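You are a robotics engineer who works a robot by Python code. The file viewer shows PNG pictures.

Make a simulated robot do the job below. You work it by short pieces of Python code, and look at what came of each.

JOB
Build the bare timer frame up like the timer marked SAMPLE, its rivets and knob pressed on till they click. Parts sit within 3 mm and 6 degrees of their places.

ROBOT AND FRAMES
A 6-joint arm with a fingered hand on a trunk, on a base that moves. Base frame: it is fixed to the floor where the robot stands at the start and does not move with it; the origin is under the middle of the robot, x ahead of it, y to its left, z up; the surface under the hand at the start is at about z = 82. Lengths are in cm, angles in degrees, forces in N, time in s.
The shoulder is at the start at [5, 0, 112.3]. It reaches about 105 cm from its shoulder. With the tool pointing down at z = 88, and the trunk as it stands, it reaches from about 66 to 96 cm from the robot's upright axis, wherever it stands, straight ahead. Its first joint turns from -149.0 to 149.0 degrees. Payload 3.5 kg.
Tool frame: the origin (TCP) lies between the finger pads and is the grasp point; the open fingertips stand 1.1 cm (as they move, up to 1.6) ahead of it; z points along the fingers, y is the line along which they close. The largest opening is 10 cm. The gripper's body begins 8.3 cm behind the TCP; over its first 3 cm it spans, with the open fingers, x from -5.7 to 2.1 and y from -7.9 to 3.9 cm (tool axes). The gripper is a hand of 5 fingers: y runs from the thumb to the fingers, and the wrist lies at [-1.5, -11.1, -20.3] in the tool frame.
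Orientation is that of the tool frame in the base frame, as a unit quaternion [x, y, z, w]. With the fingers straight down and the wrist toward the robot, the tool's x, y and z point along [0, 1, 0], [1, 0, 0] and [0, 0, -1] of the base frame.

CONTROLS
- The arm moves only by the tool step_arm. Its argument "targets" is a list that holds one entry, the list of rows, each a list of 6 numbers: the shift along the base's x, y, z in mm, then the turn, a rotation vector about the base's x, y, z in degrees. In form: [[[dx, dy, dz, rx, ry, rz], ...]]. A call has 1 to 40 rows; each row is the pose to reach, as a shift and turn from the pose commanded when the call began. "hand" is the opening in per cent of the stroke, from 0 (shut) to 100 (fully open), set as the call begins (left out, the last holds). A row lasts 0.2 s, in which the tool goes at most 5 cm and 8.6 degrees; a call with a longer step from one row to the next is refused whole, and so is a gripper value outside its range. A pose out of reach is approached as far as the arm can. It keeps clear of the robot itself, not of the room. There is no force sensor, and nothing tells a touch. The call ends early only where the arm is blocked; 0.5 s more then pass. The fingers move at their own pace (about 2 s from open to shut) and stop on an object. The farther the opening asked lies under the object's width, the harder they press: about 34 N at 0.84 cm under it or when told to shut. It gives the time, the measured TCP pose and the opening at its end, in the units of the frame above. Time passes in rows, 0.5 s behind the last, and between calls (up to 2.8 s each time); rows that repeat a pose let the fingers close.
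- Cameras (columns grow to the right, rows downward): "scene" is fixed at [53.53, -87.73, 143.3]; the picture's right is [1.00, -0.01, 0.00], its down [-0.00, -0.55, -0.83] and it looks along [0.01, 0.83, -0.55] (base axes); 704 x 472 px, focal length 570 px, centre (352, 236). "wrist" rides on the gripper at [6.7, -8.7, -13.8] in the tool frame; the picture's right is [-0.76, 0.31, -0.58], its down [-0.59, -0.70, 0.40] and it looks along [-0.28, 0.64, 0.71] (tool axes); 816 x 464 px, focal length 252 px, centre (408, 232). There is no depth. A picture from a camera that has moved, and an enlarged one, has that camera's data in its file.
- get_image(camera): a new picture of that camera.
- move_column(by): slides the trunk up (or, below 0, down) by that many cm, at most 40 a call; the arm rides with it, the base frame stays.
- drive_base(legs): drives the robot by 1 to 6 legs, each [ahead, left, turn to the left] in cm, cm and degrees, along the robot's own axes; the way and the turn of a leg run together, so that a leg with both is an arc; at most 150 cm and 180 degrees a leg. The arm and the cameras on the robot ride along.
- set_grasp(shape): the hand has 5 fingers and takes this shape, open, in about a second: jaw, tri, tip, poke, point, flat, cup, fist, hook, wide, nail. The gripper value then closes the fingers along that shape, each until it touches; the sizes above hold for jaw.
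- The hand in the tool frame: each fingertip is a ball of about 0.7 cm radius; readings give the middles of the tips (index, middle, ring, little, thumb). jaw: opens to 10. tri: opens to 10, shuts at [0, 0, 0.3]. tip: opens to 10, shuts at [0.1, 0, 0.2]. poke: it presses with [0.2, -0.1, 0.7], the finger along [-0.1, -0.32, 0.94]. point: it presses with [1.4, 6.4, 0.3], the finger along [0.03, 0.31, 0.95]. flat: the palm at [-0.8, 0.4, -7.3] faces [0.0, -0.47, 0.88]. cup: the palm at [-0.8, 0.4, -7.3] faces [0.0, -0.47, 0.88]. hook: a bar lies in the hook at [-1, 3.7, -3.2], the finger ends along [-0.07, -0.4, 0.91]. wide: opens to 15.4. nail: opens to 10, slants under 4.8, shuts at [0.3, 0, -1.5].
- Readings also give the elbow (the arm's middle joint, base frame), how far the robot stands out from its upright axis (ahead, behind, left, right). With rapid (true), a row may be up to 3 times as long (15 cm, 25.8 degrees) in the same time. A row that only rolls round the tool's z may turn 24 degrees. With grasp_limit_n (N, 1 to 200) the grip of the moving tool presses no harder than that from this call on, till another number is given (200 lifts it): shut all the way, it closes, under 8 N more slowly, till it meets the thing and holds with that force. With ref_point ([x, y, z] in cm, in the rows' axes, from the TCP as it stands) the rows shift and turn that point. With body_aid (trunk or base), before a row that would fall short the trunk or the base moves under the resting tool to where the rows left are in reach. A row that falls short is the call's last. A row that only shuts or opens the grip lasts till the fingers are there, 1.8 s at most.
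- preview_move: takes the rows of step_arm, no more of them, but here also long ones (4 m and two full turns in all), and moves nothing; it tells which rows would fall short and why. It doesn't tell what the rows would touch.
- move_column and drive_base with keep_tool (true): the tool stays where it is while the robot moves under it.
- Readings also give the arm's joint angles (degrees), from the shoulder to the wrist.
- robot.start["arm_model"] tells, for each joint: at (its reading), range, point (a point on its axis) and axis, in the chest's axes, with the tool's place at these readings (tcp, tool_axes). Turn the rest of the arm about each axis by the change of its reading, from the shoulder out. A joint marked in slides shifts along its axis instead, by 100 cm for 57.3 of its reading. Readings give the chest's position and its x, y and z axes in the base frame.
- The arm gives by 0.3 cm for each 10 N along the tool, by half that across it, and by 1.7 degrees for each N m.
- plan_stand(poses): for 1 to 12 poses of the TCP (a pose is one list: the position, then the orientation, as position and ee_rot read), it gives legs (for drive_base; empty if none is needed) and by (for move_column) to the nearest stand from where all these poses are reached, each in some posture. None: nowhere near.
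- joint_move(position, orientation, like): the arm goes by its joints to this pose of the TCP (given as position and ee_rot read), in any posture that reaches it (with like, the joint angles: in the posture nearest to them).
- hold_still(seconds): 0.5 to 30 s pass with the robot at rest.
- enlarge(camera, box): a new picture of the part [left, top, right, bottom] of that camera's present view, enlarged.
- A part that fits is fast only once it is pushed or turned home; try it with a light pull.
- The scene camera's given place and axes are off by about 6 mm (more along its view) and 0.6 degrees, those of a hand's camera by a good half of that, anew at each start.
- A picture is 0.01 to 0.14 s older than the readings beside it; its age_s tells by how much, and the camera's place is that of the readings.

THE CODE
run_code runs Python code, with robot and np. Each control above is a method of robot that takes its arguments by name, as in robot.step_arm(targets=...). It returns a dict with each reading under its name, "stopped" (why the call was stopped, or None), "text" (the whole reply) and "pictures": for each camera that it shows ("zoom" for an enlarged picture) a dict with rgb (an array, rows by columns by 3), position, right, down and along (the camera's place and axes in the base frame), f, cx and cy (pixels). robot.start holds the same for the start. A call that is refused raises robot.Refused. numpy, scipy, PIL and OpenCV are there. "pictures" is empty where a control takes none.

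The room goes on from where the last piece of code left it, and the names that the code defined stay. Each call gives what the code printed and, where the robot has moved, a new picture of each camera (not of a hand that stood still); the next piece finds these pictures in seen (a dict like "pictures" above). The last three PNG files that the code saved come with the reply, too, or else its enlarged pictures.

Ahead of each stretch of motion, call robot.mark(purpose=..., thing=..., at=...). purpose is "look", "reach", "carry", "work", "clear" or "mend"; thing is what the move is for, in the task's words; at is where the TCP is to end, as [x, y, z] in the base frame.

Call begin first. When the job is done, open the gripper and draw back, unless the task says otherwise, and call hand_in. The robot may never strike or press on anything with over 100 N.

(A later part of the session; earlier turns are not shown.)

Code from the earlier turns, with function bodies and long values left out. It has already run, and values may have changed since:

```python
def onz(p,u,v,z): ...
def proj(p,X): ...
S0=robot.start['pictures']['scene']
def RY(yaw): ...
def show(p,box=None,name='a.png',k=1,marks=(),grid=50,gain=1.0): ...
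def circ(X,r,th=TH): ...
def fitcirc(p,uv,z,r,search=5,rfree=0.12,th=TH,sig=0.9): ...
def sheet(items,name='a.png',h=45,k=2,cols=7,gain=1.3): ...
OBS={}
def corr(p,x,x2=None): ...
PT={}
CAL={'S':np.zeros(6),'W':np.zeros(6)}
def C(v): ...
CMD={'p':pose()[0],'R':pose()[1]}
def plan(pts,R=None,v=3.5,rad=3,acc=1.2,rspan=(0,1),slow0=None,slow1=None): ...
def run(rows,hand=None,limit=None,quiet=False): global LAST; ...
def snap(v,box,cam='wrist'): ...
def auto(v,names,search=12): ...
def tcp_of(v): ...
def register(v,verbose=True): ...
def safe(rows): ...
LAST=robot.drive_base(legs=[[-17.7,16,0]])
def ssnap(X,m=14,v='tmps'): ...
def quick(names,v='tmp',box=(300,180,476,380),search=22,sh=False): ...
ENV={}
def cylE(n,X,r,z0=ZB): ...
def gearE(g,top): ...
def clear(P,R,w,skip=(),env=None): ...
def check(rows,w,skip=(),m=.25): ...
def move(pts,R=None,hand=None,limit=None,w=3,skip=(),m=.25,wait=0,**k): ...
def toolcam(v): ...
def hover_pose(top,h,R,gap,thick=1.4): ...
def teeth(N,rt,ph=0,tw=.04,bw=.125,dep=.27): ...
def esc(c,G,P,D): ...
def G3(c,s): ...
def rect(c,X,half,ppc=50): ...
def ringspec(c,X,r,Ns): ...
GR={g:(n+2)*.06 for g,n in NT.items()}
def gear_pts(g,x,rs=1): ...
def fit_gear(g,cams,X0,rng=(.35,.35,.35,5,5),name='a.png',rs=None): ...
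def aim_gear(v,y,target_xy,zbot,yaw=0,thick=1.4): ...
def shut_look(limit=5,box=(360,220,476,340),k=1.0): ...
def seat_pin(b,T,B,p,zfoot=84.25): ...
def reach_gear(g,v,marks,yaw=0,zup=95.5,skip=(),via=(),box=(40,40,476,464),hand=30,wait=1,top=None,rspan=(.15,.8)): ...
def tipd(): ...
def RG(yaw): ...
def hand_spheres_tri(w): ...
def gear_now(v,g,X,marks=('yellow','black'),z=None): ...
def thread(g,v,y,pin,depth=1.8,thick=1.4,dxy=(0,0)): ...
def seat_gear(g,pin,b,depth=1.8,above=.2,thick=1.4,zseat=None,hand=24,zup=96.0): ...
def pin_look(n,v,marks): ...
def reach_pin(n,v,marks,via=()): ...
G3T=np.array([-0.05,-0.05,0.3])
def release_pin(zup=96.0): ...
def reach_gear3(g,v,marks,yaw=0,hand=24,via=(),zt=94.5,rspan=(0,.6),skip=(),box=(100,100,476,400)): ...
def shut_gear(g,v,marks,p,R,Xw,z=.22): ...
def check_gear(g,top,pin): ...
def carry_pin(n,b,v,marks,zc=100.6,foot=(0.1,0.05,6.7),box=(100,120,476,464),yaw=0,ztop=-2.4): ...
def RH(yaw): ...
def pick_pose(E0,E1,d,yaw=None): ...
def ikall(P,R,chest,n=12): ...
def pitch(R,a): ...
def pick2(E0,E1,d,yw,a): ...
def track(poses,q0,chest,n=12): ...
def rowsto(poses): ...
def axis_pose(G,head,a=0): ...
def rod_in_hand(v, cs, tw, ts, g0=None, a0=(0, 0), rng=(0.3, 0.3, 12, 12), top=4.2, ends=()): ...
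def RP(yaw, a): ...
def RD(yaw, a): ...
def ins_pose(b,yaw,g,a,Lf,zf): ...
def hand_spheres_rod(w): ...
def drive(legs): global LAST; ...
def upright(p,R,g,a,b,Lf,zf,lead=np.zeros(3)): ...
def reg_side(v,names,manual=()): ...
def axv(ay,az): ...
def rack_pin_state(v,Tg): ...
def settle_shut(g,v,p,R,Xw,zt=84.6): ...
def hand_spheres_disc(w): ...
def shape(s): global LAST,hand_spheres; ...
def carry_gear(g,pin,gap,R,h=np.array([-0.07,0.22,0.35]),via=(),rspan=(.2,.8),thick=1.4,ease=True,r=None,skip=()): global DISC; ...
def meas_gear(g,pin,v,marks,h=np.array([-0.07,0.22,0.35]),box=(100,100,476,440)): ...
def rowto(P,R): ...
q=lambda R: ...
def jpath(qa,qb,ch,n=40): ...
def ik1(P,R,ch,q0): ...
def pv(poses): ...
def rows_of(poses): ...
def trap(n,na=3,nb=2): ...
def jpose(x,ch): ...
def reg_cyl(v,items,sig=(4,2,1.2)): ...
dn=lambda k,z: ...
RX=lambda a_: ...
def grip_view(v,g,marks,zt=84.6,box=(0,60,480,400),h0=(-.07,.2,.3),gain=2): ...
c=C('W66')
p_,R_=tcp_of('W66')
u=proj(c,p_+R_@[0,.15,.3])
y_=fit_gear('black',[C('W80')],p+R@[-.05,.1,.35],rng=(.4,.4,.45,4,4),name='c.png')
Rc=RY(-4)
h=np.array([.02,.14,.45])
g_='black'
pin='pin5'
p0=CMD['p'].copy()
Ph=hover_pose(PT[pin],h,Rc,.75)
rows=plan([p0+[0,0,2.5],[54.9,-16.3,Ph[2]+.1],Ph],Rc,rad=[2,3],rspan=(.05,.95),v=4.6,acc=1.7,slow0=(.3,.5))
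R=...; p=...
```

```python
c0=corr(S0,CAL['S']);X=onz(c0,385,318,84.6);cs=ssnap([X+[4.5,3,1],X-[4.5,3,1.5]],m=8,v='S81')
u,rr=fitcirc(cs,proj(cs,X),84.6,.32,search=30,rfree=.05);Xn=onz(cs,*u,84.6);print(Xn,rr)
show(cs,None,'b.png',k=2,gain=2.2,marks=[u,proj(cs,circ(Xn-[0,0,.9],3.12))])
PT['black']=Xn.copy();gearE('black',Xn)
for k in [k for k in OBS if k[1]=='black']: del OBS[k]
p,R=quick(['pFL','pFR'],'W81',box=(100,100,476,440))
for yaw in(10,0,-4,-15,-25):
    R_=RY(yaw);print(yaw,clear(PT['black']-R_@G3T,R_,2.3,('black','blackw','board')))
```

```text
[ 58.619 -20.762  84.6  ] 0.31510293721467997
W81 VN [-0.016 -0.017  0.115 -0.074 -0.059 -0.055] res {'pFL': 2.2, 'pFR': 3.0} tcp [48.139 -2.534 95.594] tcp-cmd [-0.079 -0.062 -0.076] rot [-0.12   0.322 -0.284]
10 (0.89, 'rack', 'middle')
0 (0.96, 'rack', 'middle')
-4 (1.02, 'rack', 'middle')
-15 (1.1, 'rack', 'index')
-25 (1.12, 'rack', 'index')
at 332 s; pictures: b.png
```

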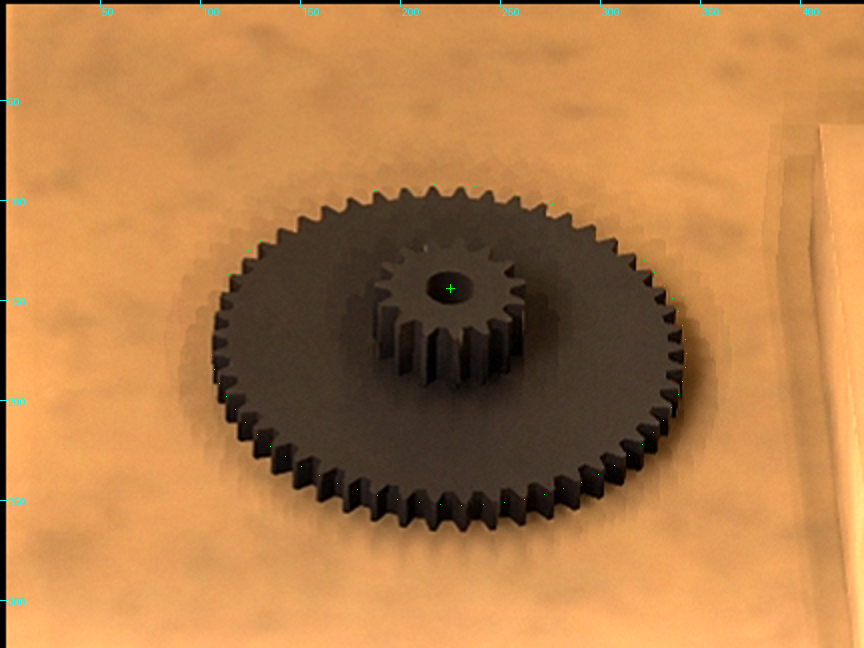

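```python
CMD['p'],CMD['R']=p.copy(),R.copy()
Rb=RY(-4);Pp=PT['black']-Rb@np.array([-.03,.05,.33])
robot.mark(purpose='mend',thing='black gear',at=Pp.round(2).tolist())
move([[51.5,-11,96.2],np.r_[Pp[:2],92.5],Pp],Rb,hand=23,limit=7,rad=[3,3],w=2.3,skip=('black','blackw','board'),slow1=(2,.8),rspan=(0,.6),m=.4)
v='W82';snap(v,[0,0,480,400]);c=C(v);print([(n,proj(c,PT[n]).round()) for n in('orange','grey','pNR')],c['rgb'].shape)
it=auto(v,['orange','grey','black'],search=30);register(v);sheet(it,'c.png',h=85,k=1.0)
c=C(v);p,R=tcp_of(v);y_=fit_gear('black',[c],PT['black'],rng=(.3,.3,.2,0,0));Xw=y_[:3];print(R.T@(Xw-p))
cs=ssnap([Xw+[4.5,2,3],Xw-[4.5,3,1.5]],m=8,v='S82');show(cs,None,'b.png',k=2.5,gain=2)
```

```text
clearance (1.11, 'rack', 'middle', [58.6, -20.7, 84.9])
t 334.8 rows 13 pos [ 58.67 -20.64  84.88] err [ 0.098  0.088 -0.05 ] rot err [-0.089 -0.24   0.352] w 2.29 tips [0.9, 1.82, 0.4] [-0.98, 1.9, 0.41] [0.02, -1.93, 0.28] stop None
[('orange', array([1720., 1031.])), ('grey', array([2245.,  838.])), ('pNR', array([887., 935.]))] (2400, 2880, 3)
W82 VN [ 0.001 -0.006 -0.002 -0.183  0.     0.03 ] res {'orange': 0.5, 'grey': 1.0, 'black': 0.4} tcp [ 58.644 -20.618  84.966] tcp-cmd [0.073 0.11  0.036] rot [ 0.024 -0.067  0.293]
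black top [ 58.621 -20.76   84.608] tilt [ 0. -0.] phase [0.591 0.301]
[-0.143 -0.015  0.358]
at 335 s; pictures: scene, wrist, c.png, a.png, b.png
```

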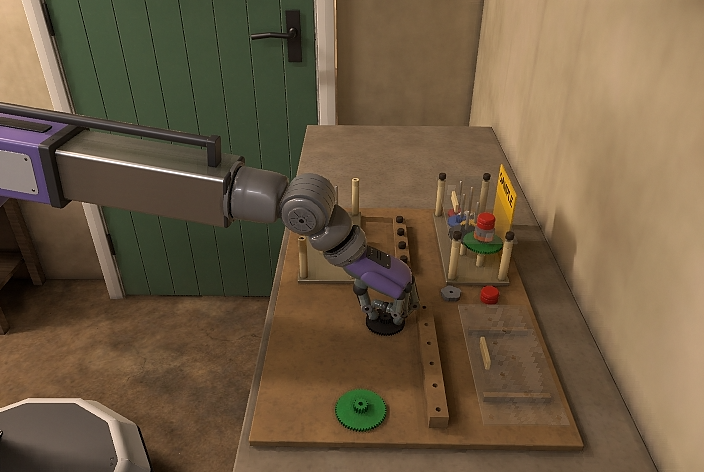

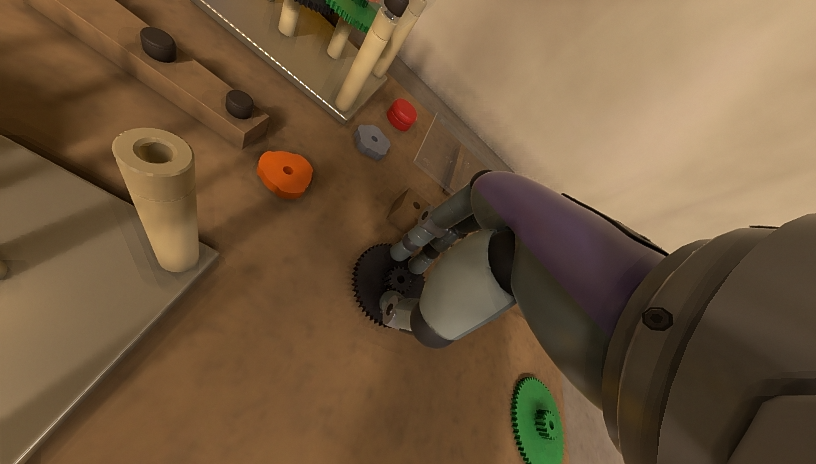

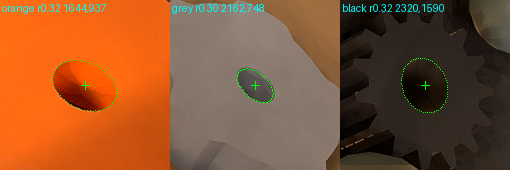

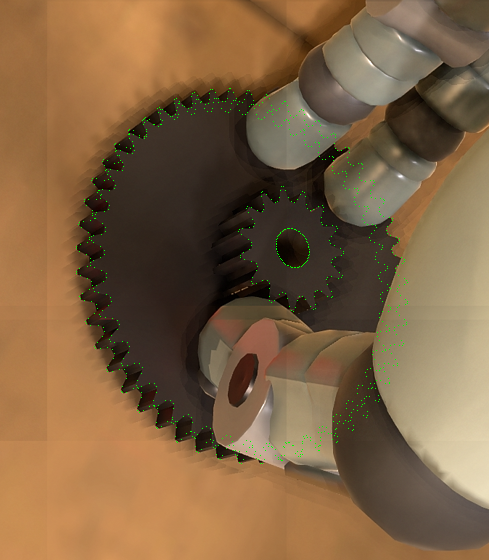

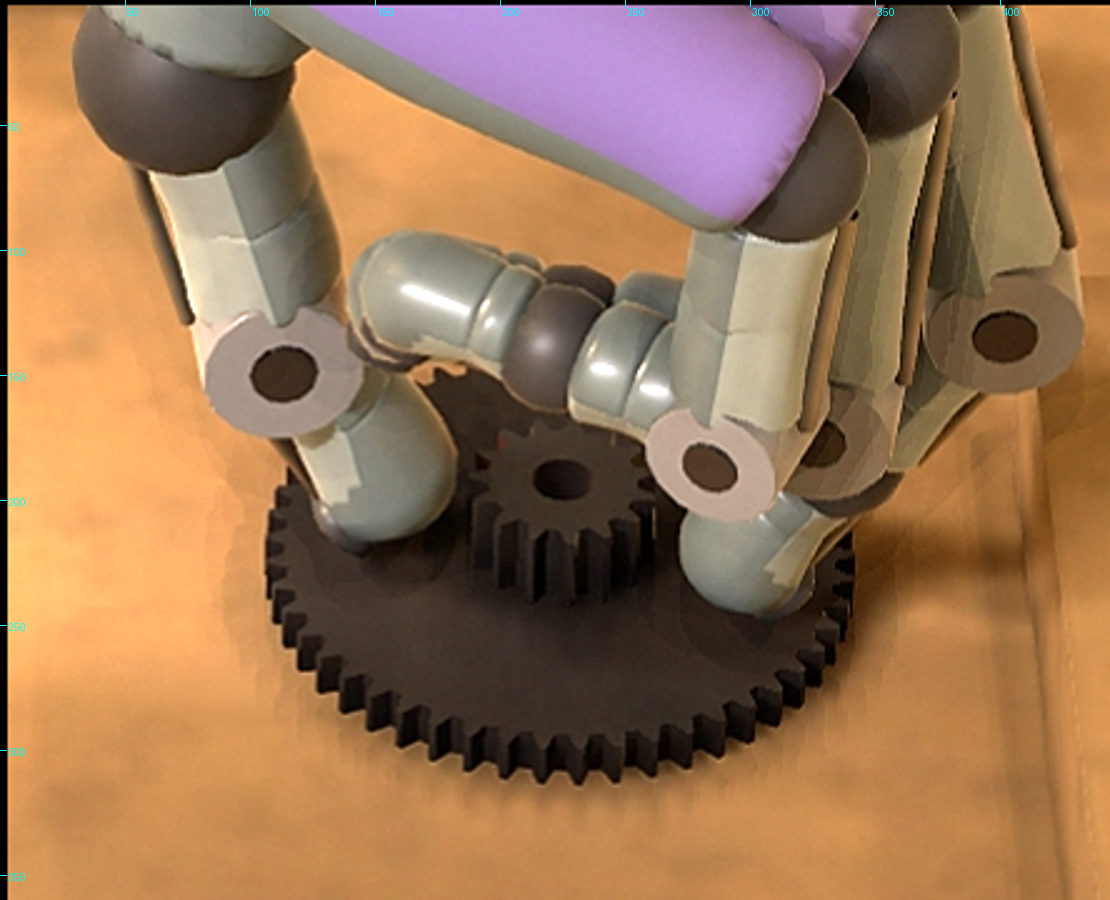

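```python
CMD['p'],CMD['R']=p.copy(),R.copy()
Pn=Xw-Rb@np.array([-.03,.1,.3]);r1=rowto(Pn,Rb);print(r1)
robot.mark(purpose='reach',thing='black gear',at=Pn.round(2).tolist())
run([r1]*6,hand=0,limit=7)
def hold_view(v,g,marks,box=(0,0,480,400),h0=(0,.15,.4),tilt=4):
    p,R=quick(marks,v,box=box);c=C(v);X=p+R@np.array(h0)
    cs=ssnap([X+[4.5,2,3],X-[4.5,3,2]],m=8,v='S'+v[1:])
    y=fit_gear(g,[c],X,rng=(.35,.35,.35,tilt,tilt),name='a.png');print('in tool',R.T@(y[:3]-p),'w',LAST['grip_width'])
    show(cs,None,'b.png',k=2.5,gain=2);return p,R,y
p,R,y=hold_view('W83','black',['orange','grey'])
```

```text
[-1.212 -1.047 -0.583 -0.024  0.067 -0.293]
t 336.5 rows 6 pos [ 58.47 -20.84  84.9 ] err [-0.053 -0.117 -0.008] rot err [-0.089 -0.24   0.352] w 1.32 tips [0.84, 1.27, 0.25] [-0.92, 0.94, 0.42] [0.02, -1.15, 0.2] stop None
W83 VN [ 0.009  0.003  0.017 -0.052  0.075 -0.005] res {'orange': 0.3, 'grey': 0.3} tcp [ 58.472 -20.753  84.968] tcp-cmd [-0.051 -0.03   0.06 ] rot [-0.119  0.01   0.328]
black top [ 58.637 -20.757  84.656] tilt [-0.147  0.077] phase [0.366 0.247]
in tool [0.006 0.166 0.312] w 1.32
at 337 s; pictures: scene, wrist, a.png, b.png
```

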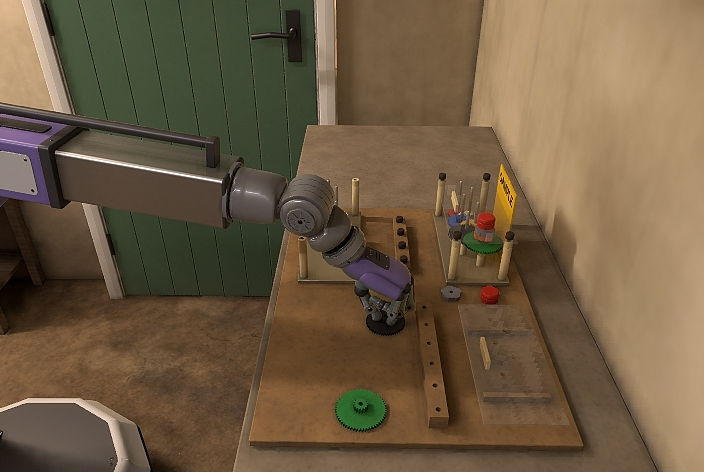

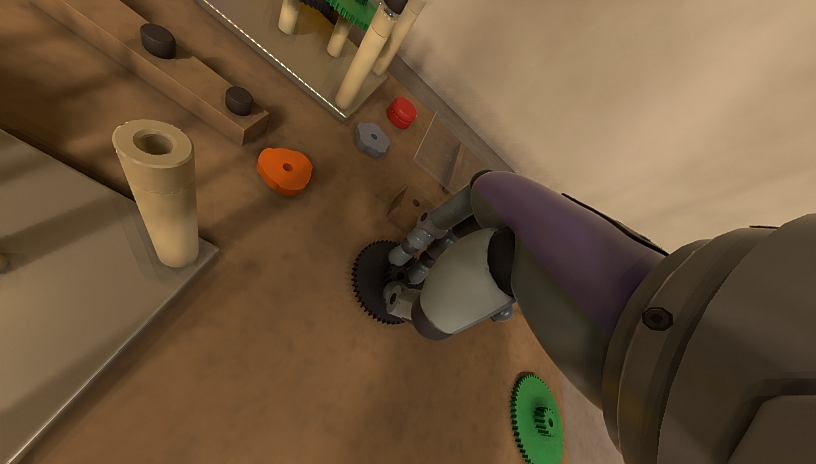

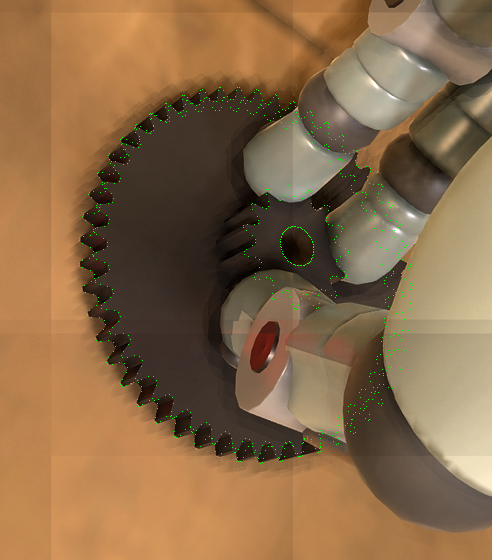

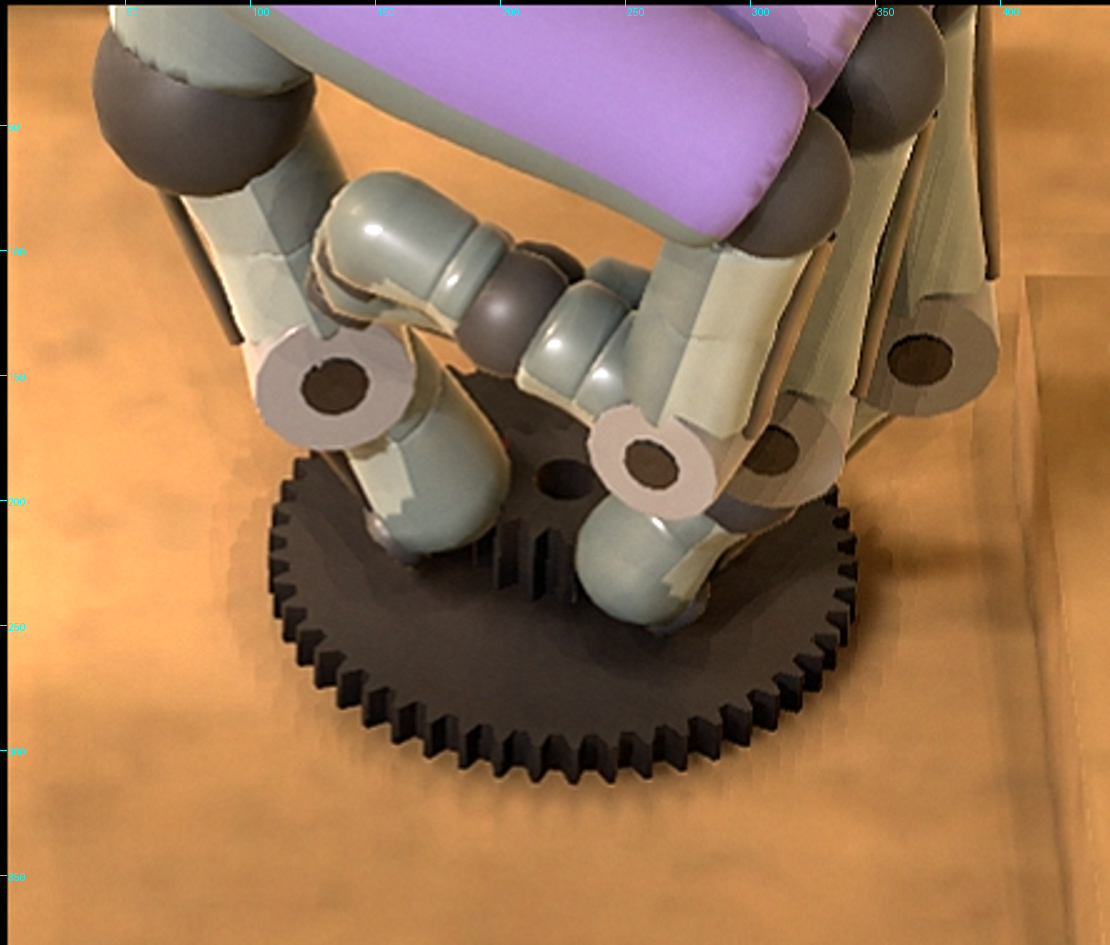

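```python
robot.mark(purpose='carry',thing='black gear onto its pin',at=(CMD['p']+[0,0,.7]).round(2).tolist())
run([[0,0,1,0,0,0],[0,0,3.5,0,0,0],[0,0,7,0,0,0]])
p,R,y=hold_view('W84','black',['orange','grey'],tilt=8)
```

```text
t 337.6 rows 3 pos [ 58.54 -20.76  85.48] err [ 0.017 -0.037 -0.128] rot err [-0.089 -0.24   0.352] w 0.98 tips [0.81, 1.3, 0.37] [-0.92, 0.94, 0.42] [0.12, -1.39, 0.17] stop None
W84 VN [-0.006  0.007 -0.003 -0.065 -0.018 -0.016] res {'orange': 0.3, 'grey': 0.3} tcp [ 58.527 -20.728  85.59 ] tcp-cmd [ 0.004 -0.004 -0.018] rot [ 0.001 -0.114  0.322]
black top [ 58.701 -20.728  85.21 ] tilt [-0.458  1.411] phase [0.078 0.146]
in tool [0.011 0.173 0.381] w 0.98
at 338 s; pictures: scene, wrist, a.png, b.png
```

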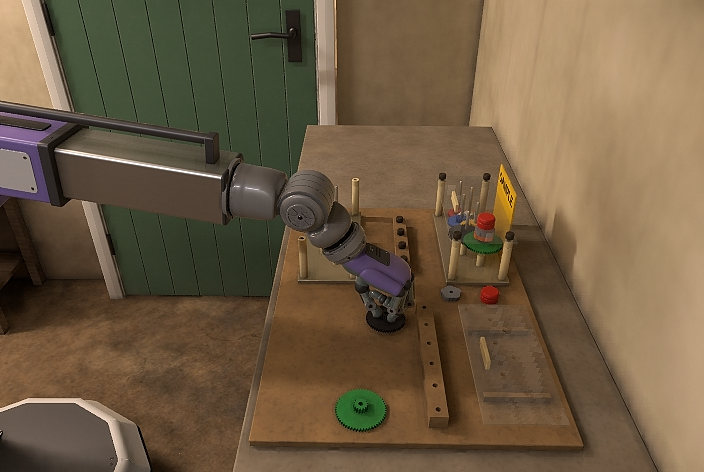

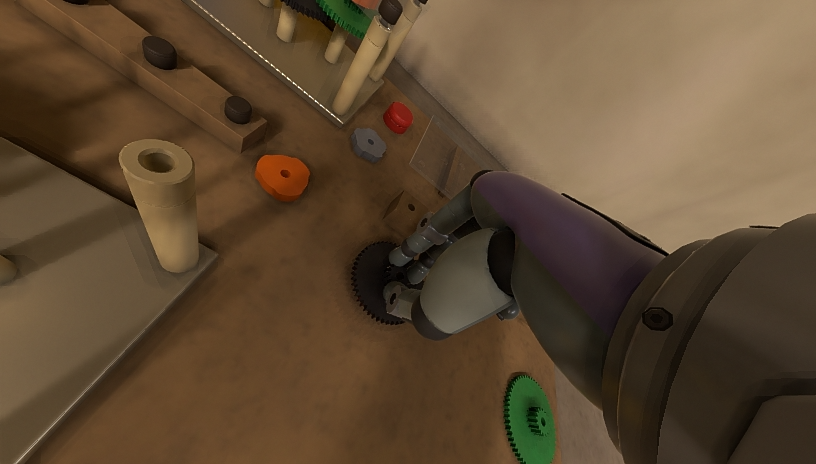

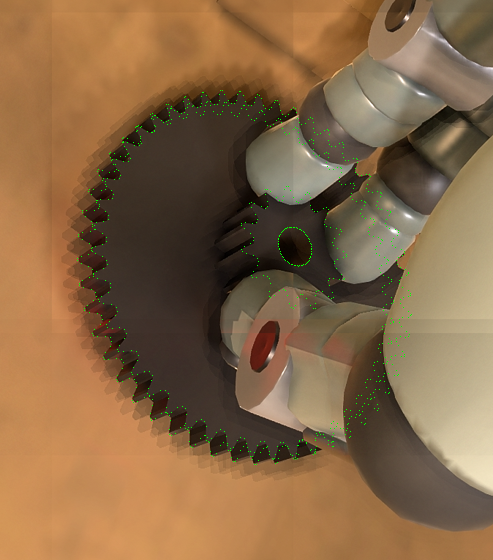

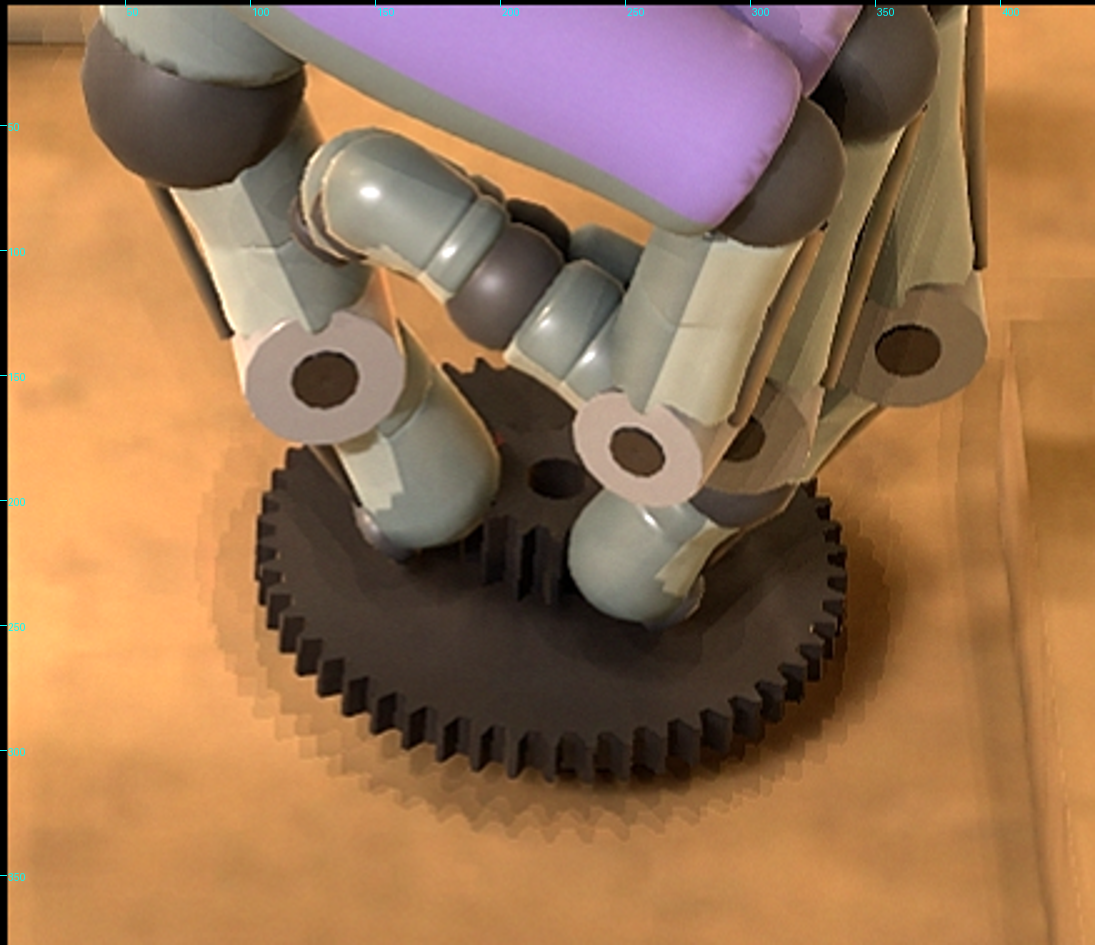

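```python
run([[0,0,3,0,0,0]])
p,R,y=hold_view('W85','black',['orange','grey'],tilt=8)
```

```text
t 338.3 rows 1 pos [ 58.56 -20.83  85.93] err [ 0.037 -0.107  0.022] rot err [-0.089 -0.24   0.352] w 0.98 tips [0.81, 1.3, 0.37] [-0.92, 0.94, 0.42] [0.12, -1.39, 0.17] stop None
W85 VN [ 0.011 -0.012  0.017 -0.008  0.084  0.04 ] res {'orange': 0.3, 'grey': 0.4} tcp [ 58.526 -20.756  85.882] tcp-cmd [ 0.003 -0.033 -0.026] rot [-0.087 -0.15   0.257]
black top [ 58.699 -20.758  85.501] tilt [-0.54   1.304] phase [0.073 0.147]
in tool [0.01  0.172 0.382] w 0.98
at 338 s; pictures: scene, wrist, a.png, b.png
```

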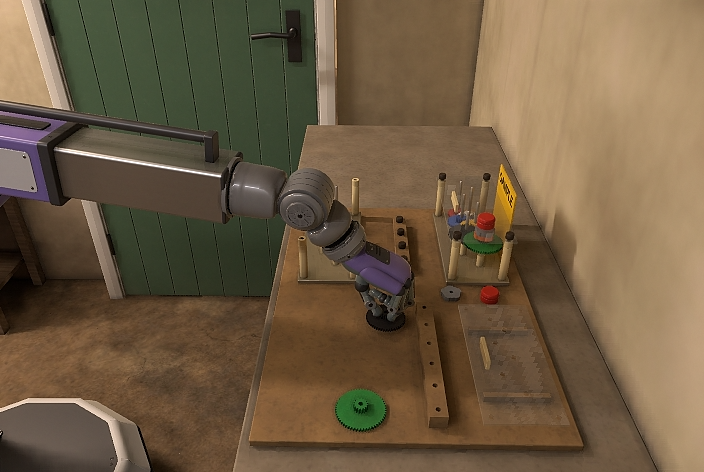

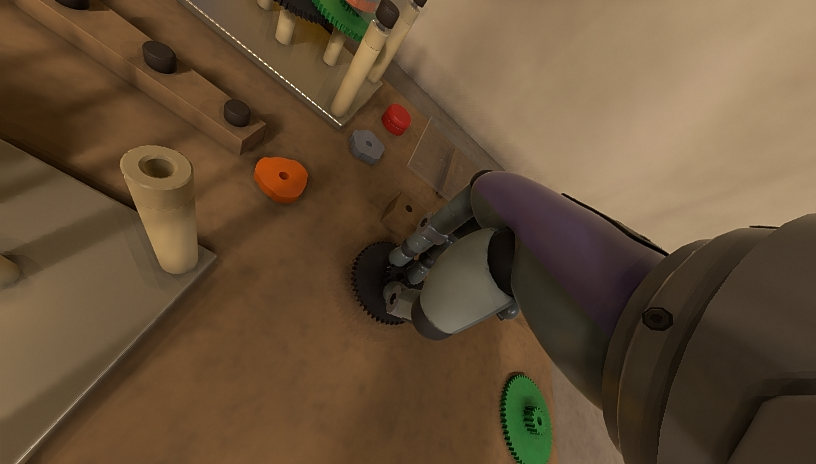

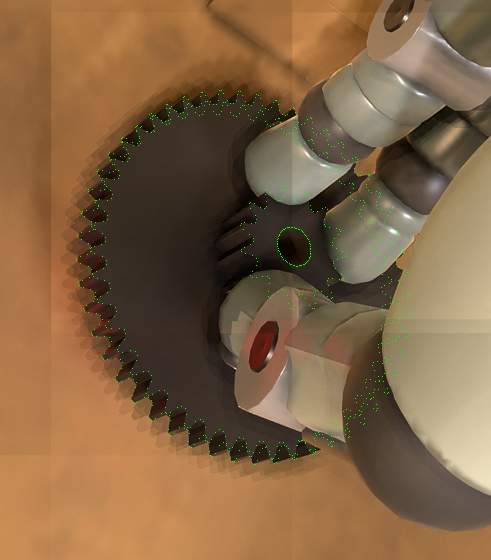

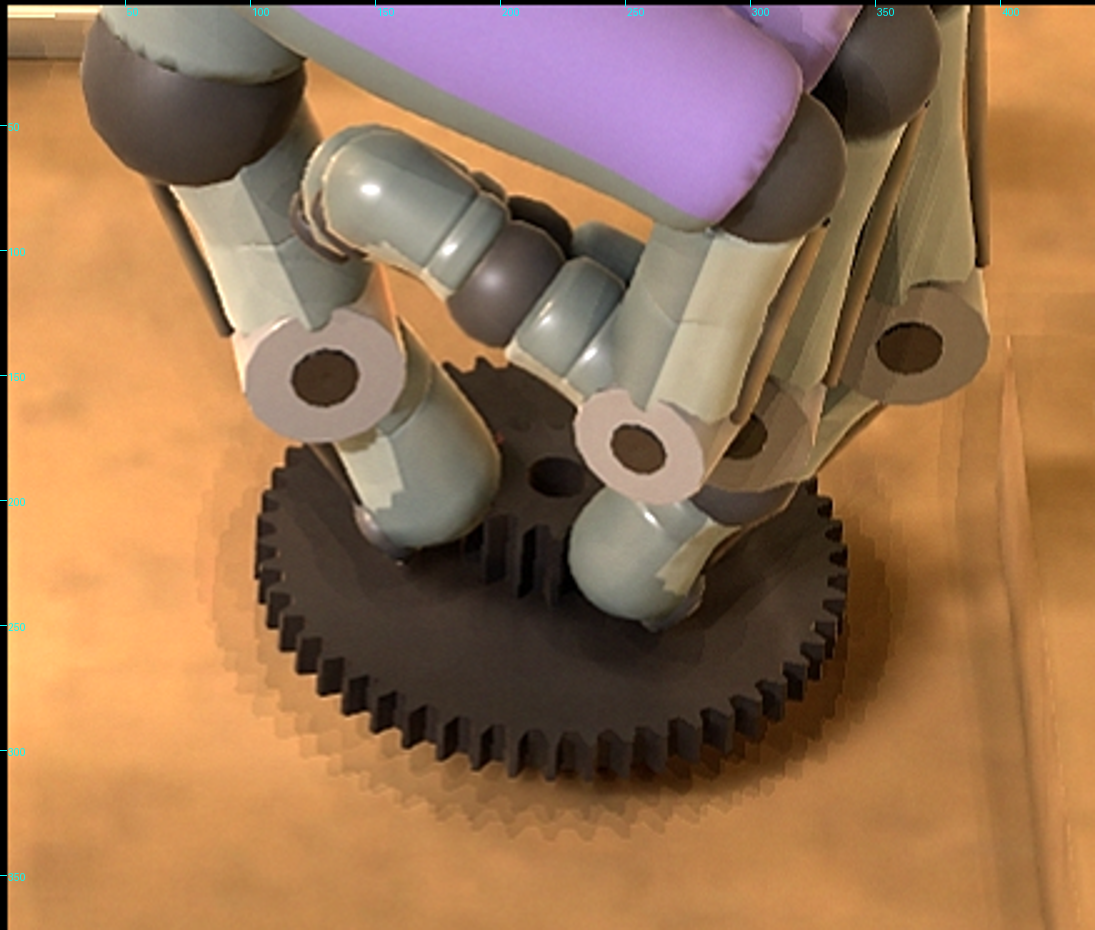

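```python
CMD['p'],CMD['R']=p.copy(),R.copy();h=R.T@(y[:3]-p)
Ph,Rc=aim_gear('W85',y,PT['pin5'][:2],PT['pin5'][2]+.7);p0=p.copy()
ENV.pop('black',None);ENV.pop('blackw',None);DISC=(h,GR['black'],1.4)
rows=plan([[56.5,-17.5,Ph[2]+.3],Ph],Rc,rad=[3],rspan=(.05,.95),v=3.3,acc=1.2);print(len(rows))
check(rows,1.4,('board','table'),.4);safe(rows)
robot.mark(purpose='carry',thing='black gear onto its pin',at=Ph.round(2).tolist())
run(rows);DISC=None;print(tipd())
if tipd()>2: p,R,y=meas_gear('black','pin5','W86',['pFL','pFR'],h=h)
```

```text
11
clearance (0.72, 'pin5', 'part', [49.0, -4.0, 95.6])
t 340.9 rows 11 pos [48.23 -2.39 95.5 ] err [ 0.053  0.074 -0.047] rot err [ 0.071  0.059 -0.227] w 0.85 tips [0.78, 1.38, 0.32] [-0.92, 0.94, 0.42] [-0.02, -1.29, 0.33] stop None
2.7872925931807013
W86 VN [-0.016 -0.046  0.07   0.019 -0.099  0.035] res {'pFL': 1.9, 'pFR': 2.7} tcp [48.18  -2.445 95.616] tcp-cmd [0.003 0.019 0.069] rot [-0.018  0.255 -0.274]
black top [48.295 -2.442 95.19 ] tilt [-0.86 -4.17] phase [0.946 0.113]
in tool [0.007 0.106 0.428] off pin [-0.063  0.02 ]
at 341 s; pictures: scene, wrist, c.png, a.png, b.png
```

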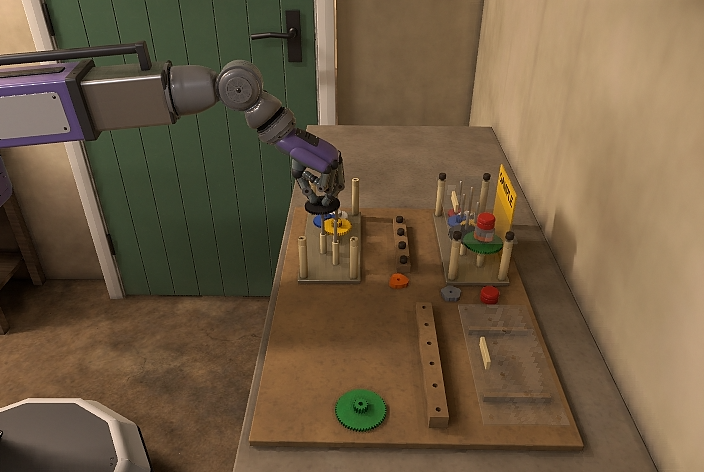

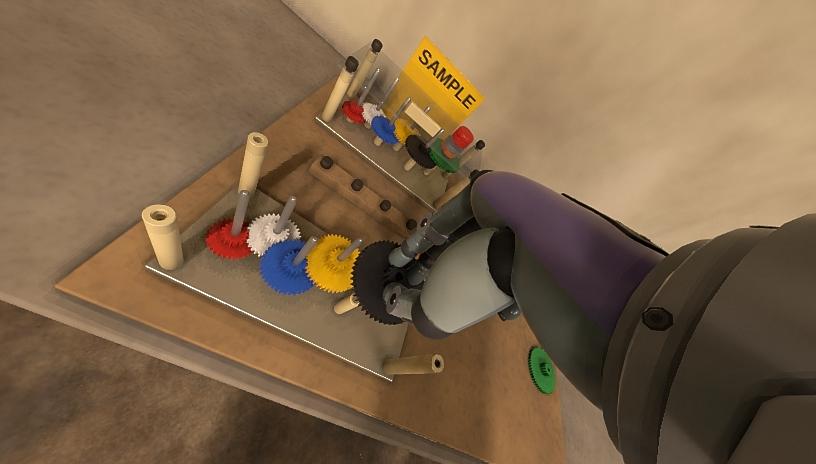

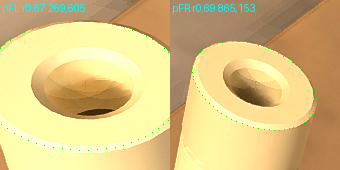

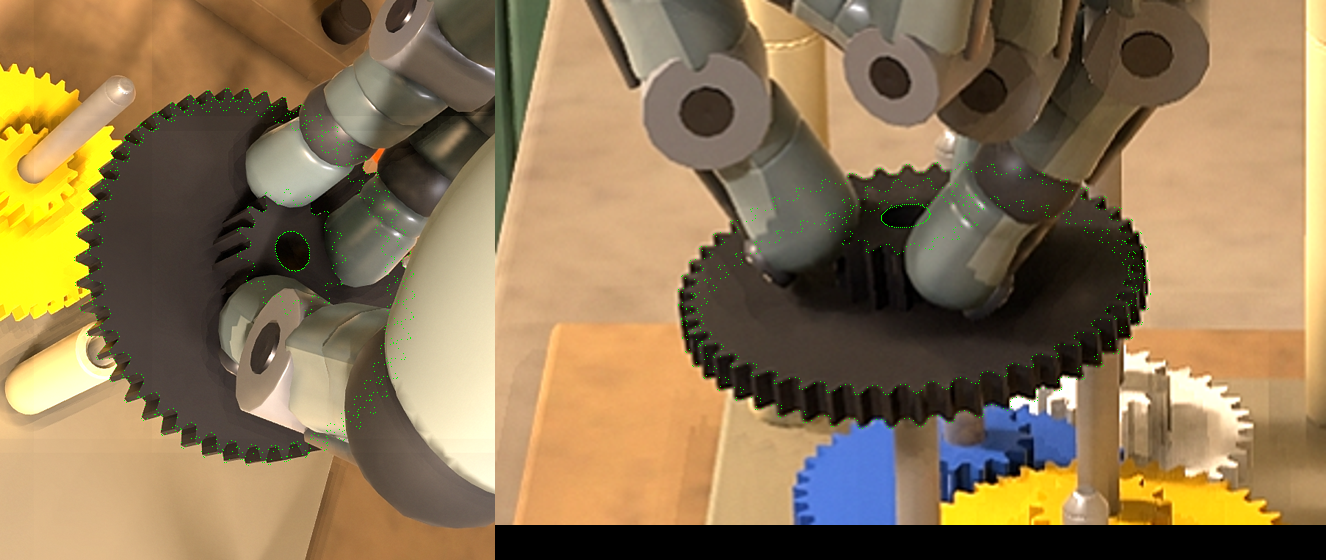

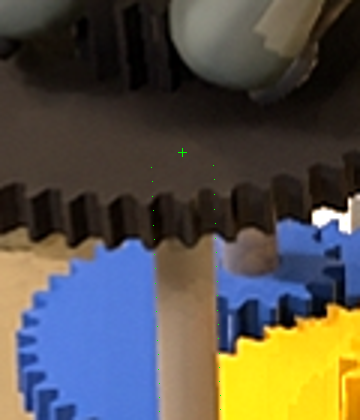

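```python
Rn=thread('black','W86',y,'pin5',depth=1.5)
print(tipd());cs=ssnap([PT['pin5']+[5,0,3],PT['b5']-[5,2,1]],m=8);show(cs,None,'b.png',k=2.5,gain=1.6,marks=[proj(cs,PT['pin5'])])
```

```text
clearance (1.55, 'pin4', 'index', [48.3, -2.5, 93.4])
t 342.2 rows 5 pos [48.18 -2.45 93.33] err [-0.094  0.021 -0.073] rot err [-0.135 -0.172  0.073] w 0.85 tips [0.78, 1.38, 0.32] [-0.92, 0.94, 0.42] [-0.02, -1.29, 0.33] stop None
2.7872925931807013
at 342 s; pictures: scene, wrist, b.png
```

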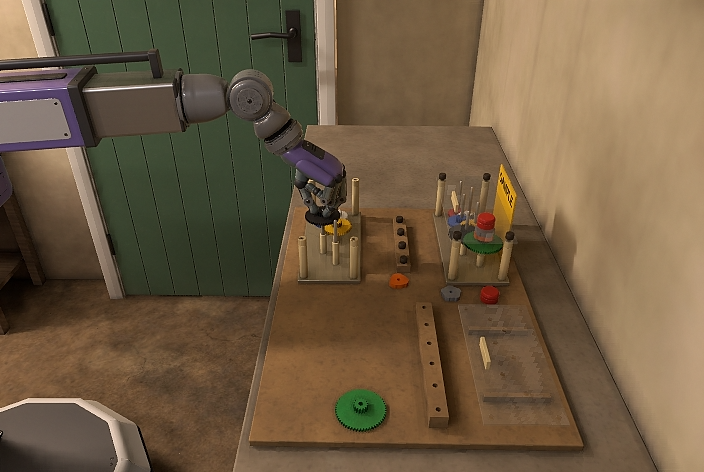

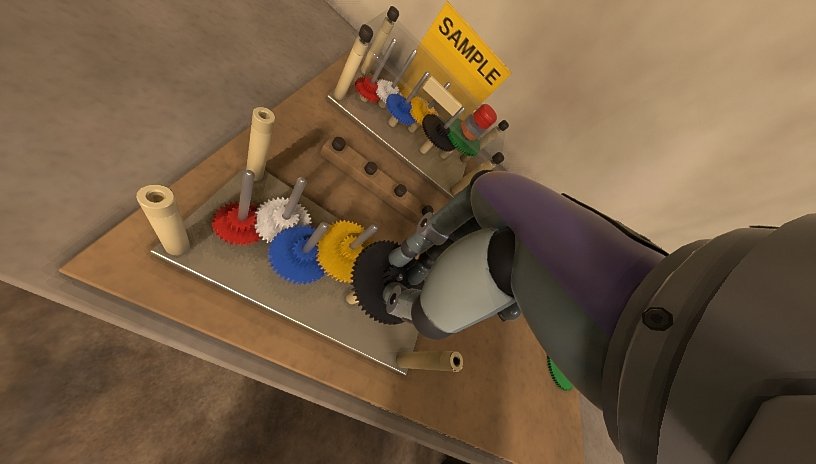

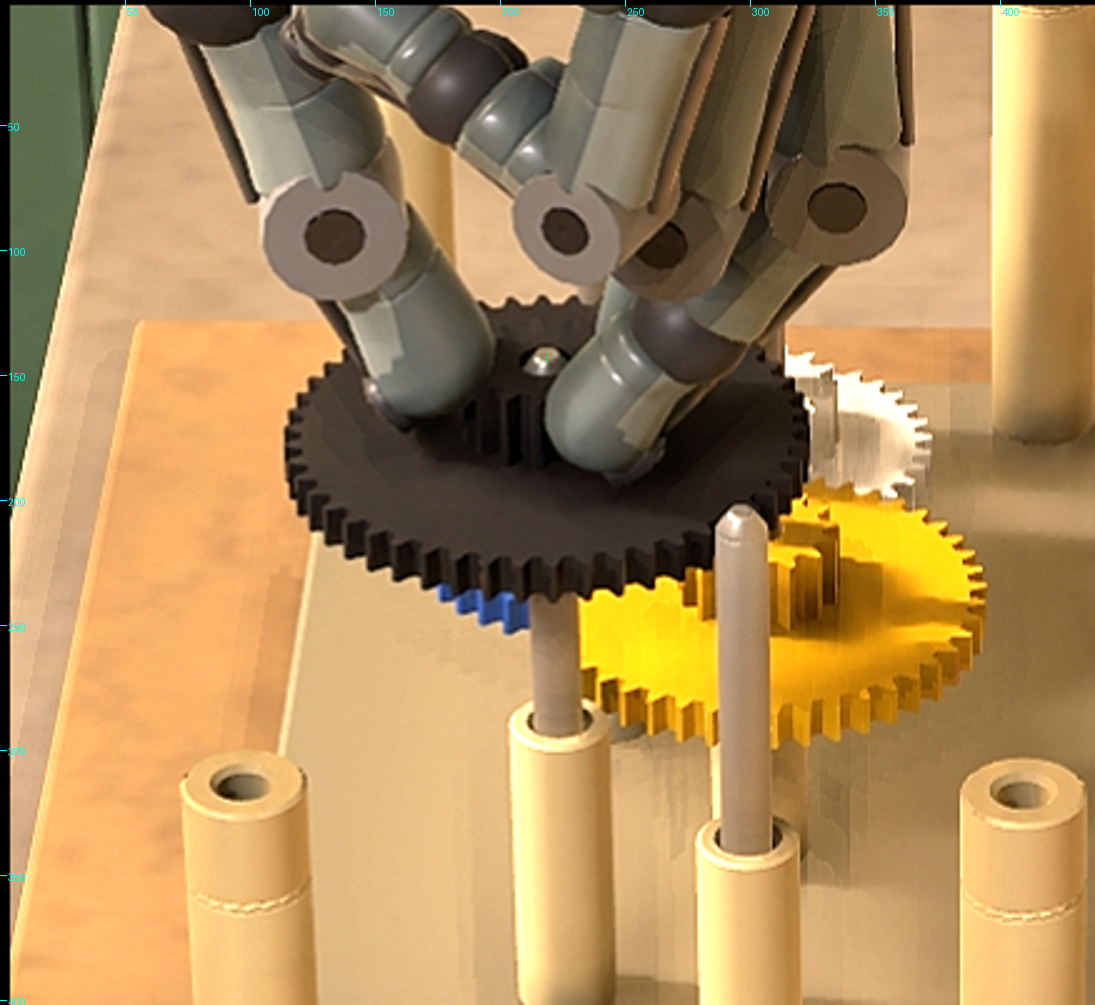

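```python
X=PT['green'].copy();cs=ssnap([X+[4.5,3,1],X-[4.5,3,1.5]],m=8,v='S87')
u,rr=fitcirc(cs,proj(cs,X),84.6,.32,search=20,rfree=.05);Xn=onz(cs,*u,84.6);print(Xn-X,rr)
PT['green']=Xn.copy();gearE('green',Xn)
for k in [k for k in OBS if k[1]=='green']: del OBS[k]
dz=(PT['pin5'][2]-1.5)-(PT['b5'][2]+1.2);P=CMD['p']-[0,0,dz]
robot.mark(purpose='carry',thing='black gear onto its pin',at=P.round(2).tolist())
move([P],v=1.2,w=1.2,m=.3,slow1=(1.0,.7),skip=('pin5',))
top=np.r_[PT['b5'][:2],PT['b5'][2]+1.4];PT['black']=top;gearE('black',top)
for k in [k for k in OBS if k[1]=='black']: del OBS[k]
Pu=np.r_[CMD['p'][:2],96.0];robot.mark(purpose='clear',thing='black gear',at=Pu.round(2).tolist())
move([Pu],hand=23,wait=2,w=2.3,m=.05,slow0=(1.5,.9))
check_gear('black',top,'pin5')
```

```text
[-0.012 -0.001  0.003] 0.32054635935505865
clearance (0.42, 'pin6', 'ring', [48.3, -2.5, 91.0])
t 343.5 rows 4 pos [48.25 -2.46 90.82] err [-0.024  0.011 -0.187] rot err [-0.057 -0.256  0.07 ] w 0.85 tips [0.78, 1.38, 0.32] [-0.92, 0.94, 0.42] [-0.02, -1.29, 0.33] stop None
clearance (0.42, 'pin6', 'ring', [48.3, -2.5, 91.0])
t 346.3 rows 7 pos [48.29 -2.55 95.91] err [ 0.016 -0.079 -0.09 ] rot err [-0.057 -0.256  0.07 ] w 2.25 tips [0.77, 1.87, 0.41] [-0.88, 1.89, 0.43] [0.01, -1.87, 0.39] stop None
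at 346 s; pictures: scene, wrist, b.png
```

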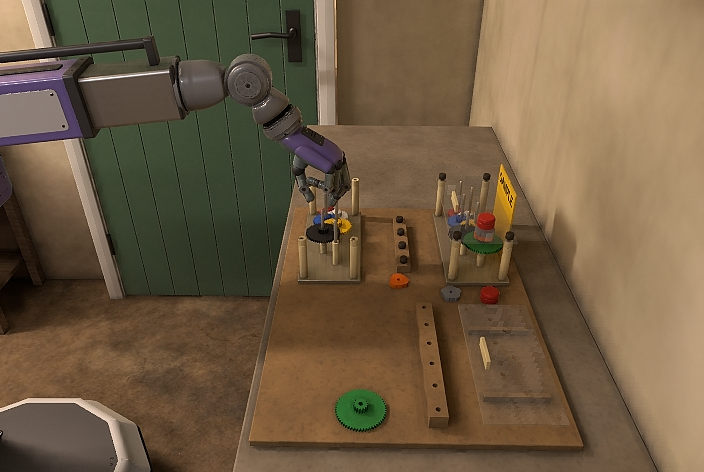

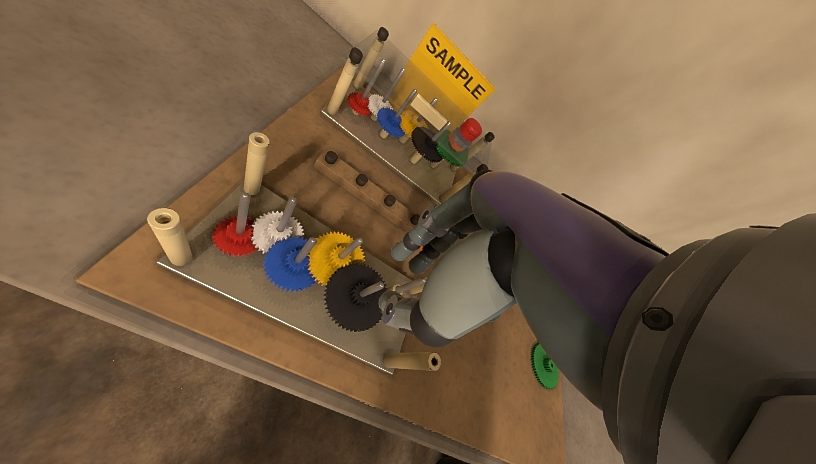

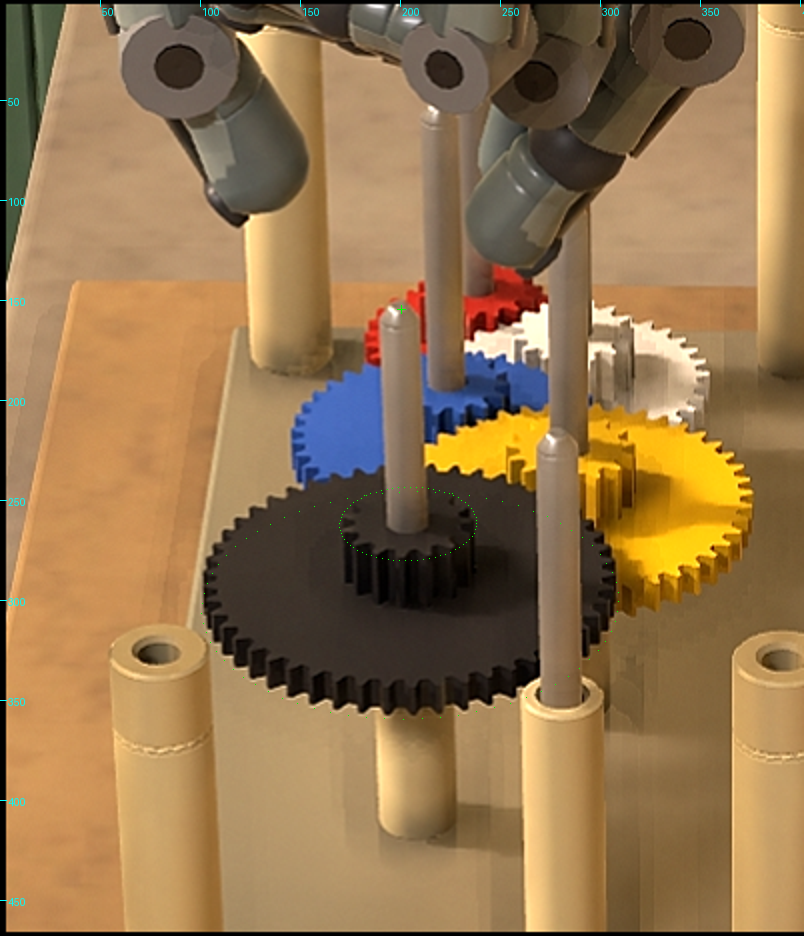

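```python
Rb=RY(5);Pp=PT['green']-Rb@np.array([-.03,.08,.36])
robot.mark(purpose='reach',thing='green gear',at=Pp.round(2).tolist())
move([[50,-14,96.2],np.r_[Pp[:2],91.5],Pp],Rb,hand=23,limit=7.9,rad=[3,3],w=2.3,skip=('green','greenw','board'),slow1=(2,.8),rspan=(0,.6),m=.4,v=4)
v='W87';snap(v,[0,0,480,400]);c=C(v);print([(n,proj(c,PT[n]).round()) for n in('orange','grey','pNR')],c['rgb'].shape)
it=auto(v,['green'],search=30);register(v)
c=C(v);p,R=tcp_of(v);y_=fit_gear('green',[c],PT['green'],rng=(.3,.3,.3,0,0));Xw=y_[:3];print(R.T@(Xw-p))
cs=ssnap([Xw+[4.5,2,3],Xw-[4.5,3,1.5]],m=8,v='S87');show(cs,None,'b.png',k=2,gain=1.3)
```

```text
clearance (1.58, 'table', 'thumb', [54.3, -38.0, 85.0])
t 349.8 rows 16 pos [ 54.24 -38.07  84.89] err [-0.059 -0.106 -0.07 ] rot err [ 0.331 -0.148 -0.056] w 2.24 tips [0.77, 1.87, 0.41] [-0.88, 1.89, 0.43] [0.08, -1.97, 0.29] stop None
[('orange', array([ 770., -338.])), ('grey', array([1611.,  -77.])), ('pNR', array([-2183., -3306.]))] (2400, 2880, 3)
W87 VN [ 0.013  0.016  0.002 -0.064  0.062 -0.066] res {'green': 0.3} tcp [ 54.341 -38.101  84.902] tcp-cmd [ 0.042 -0.138 -0.058] rot [ 0.2   -0.052 -0.117]
green top [ 54.426 -38.014  84.534] tilt [-0. -0.] phase [0.532 0.559]
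[0.078 0.092 0.368]
at 350 s; pictures: scene, wrist, a.png, b.png
```

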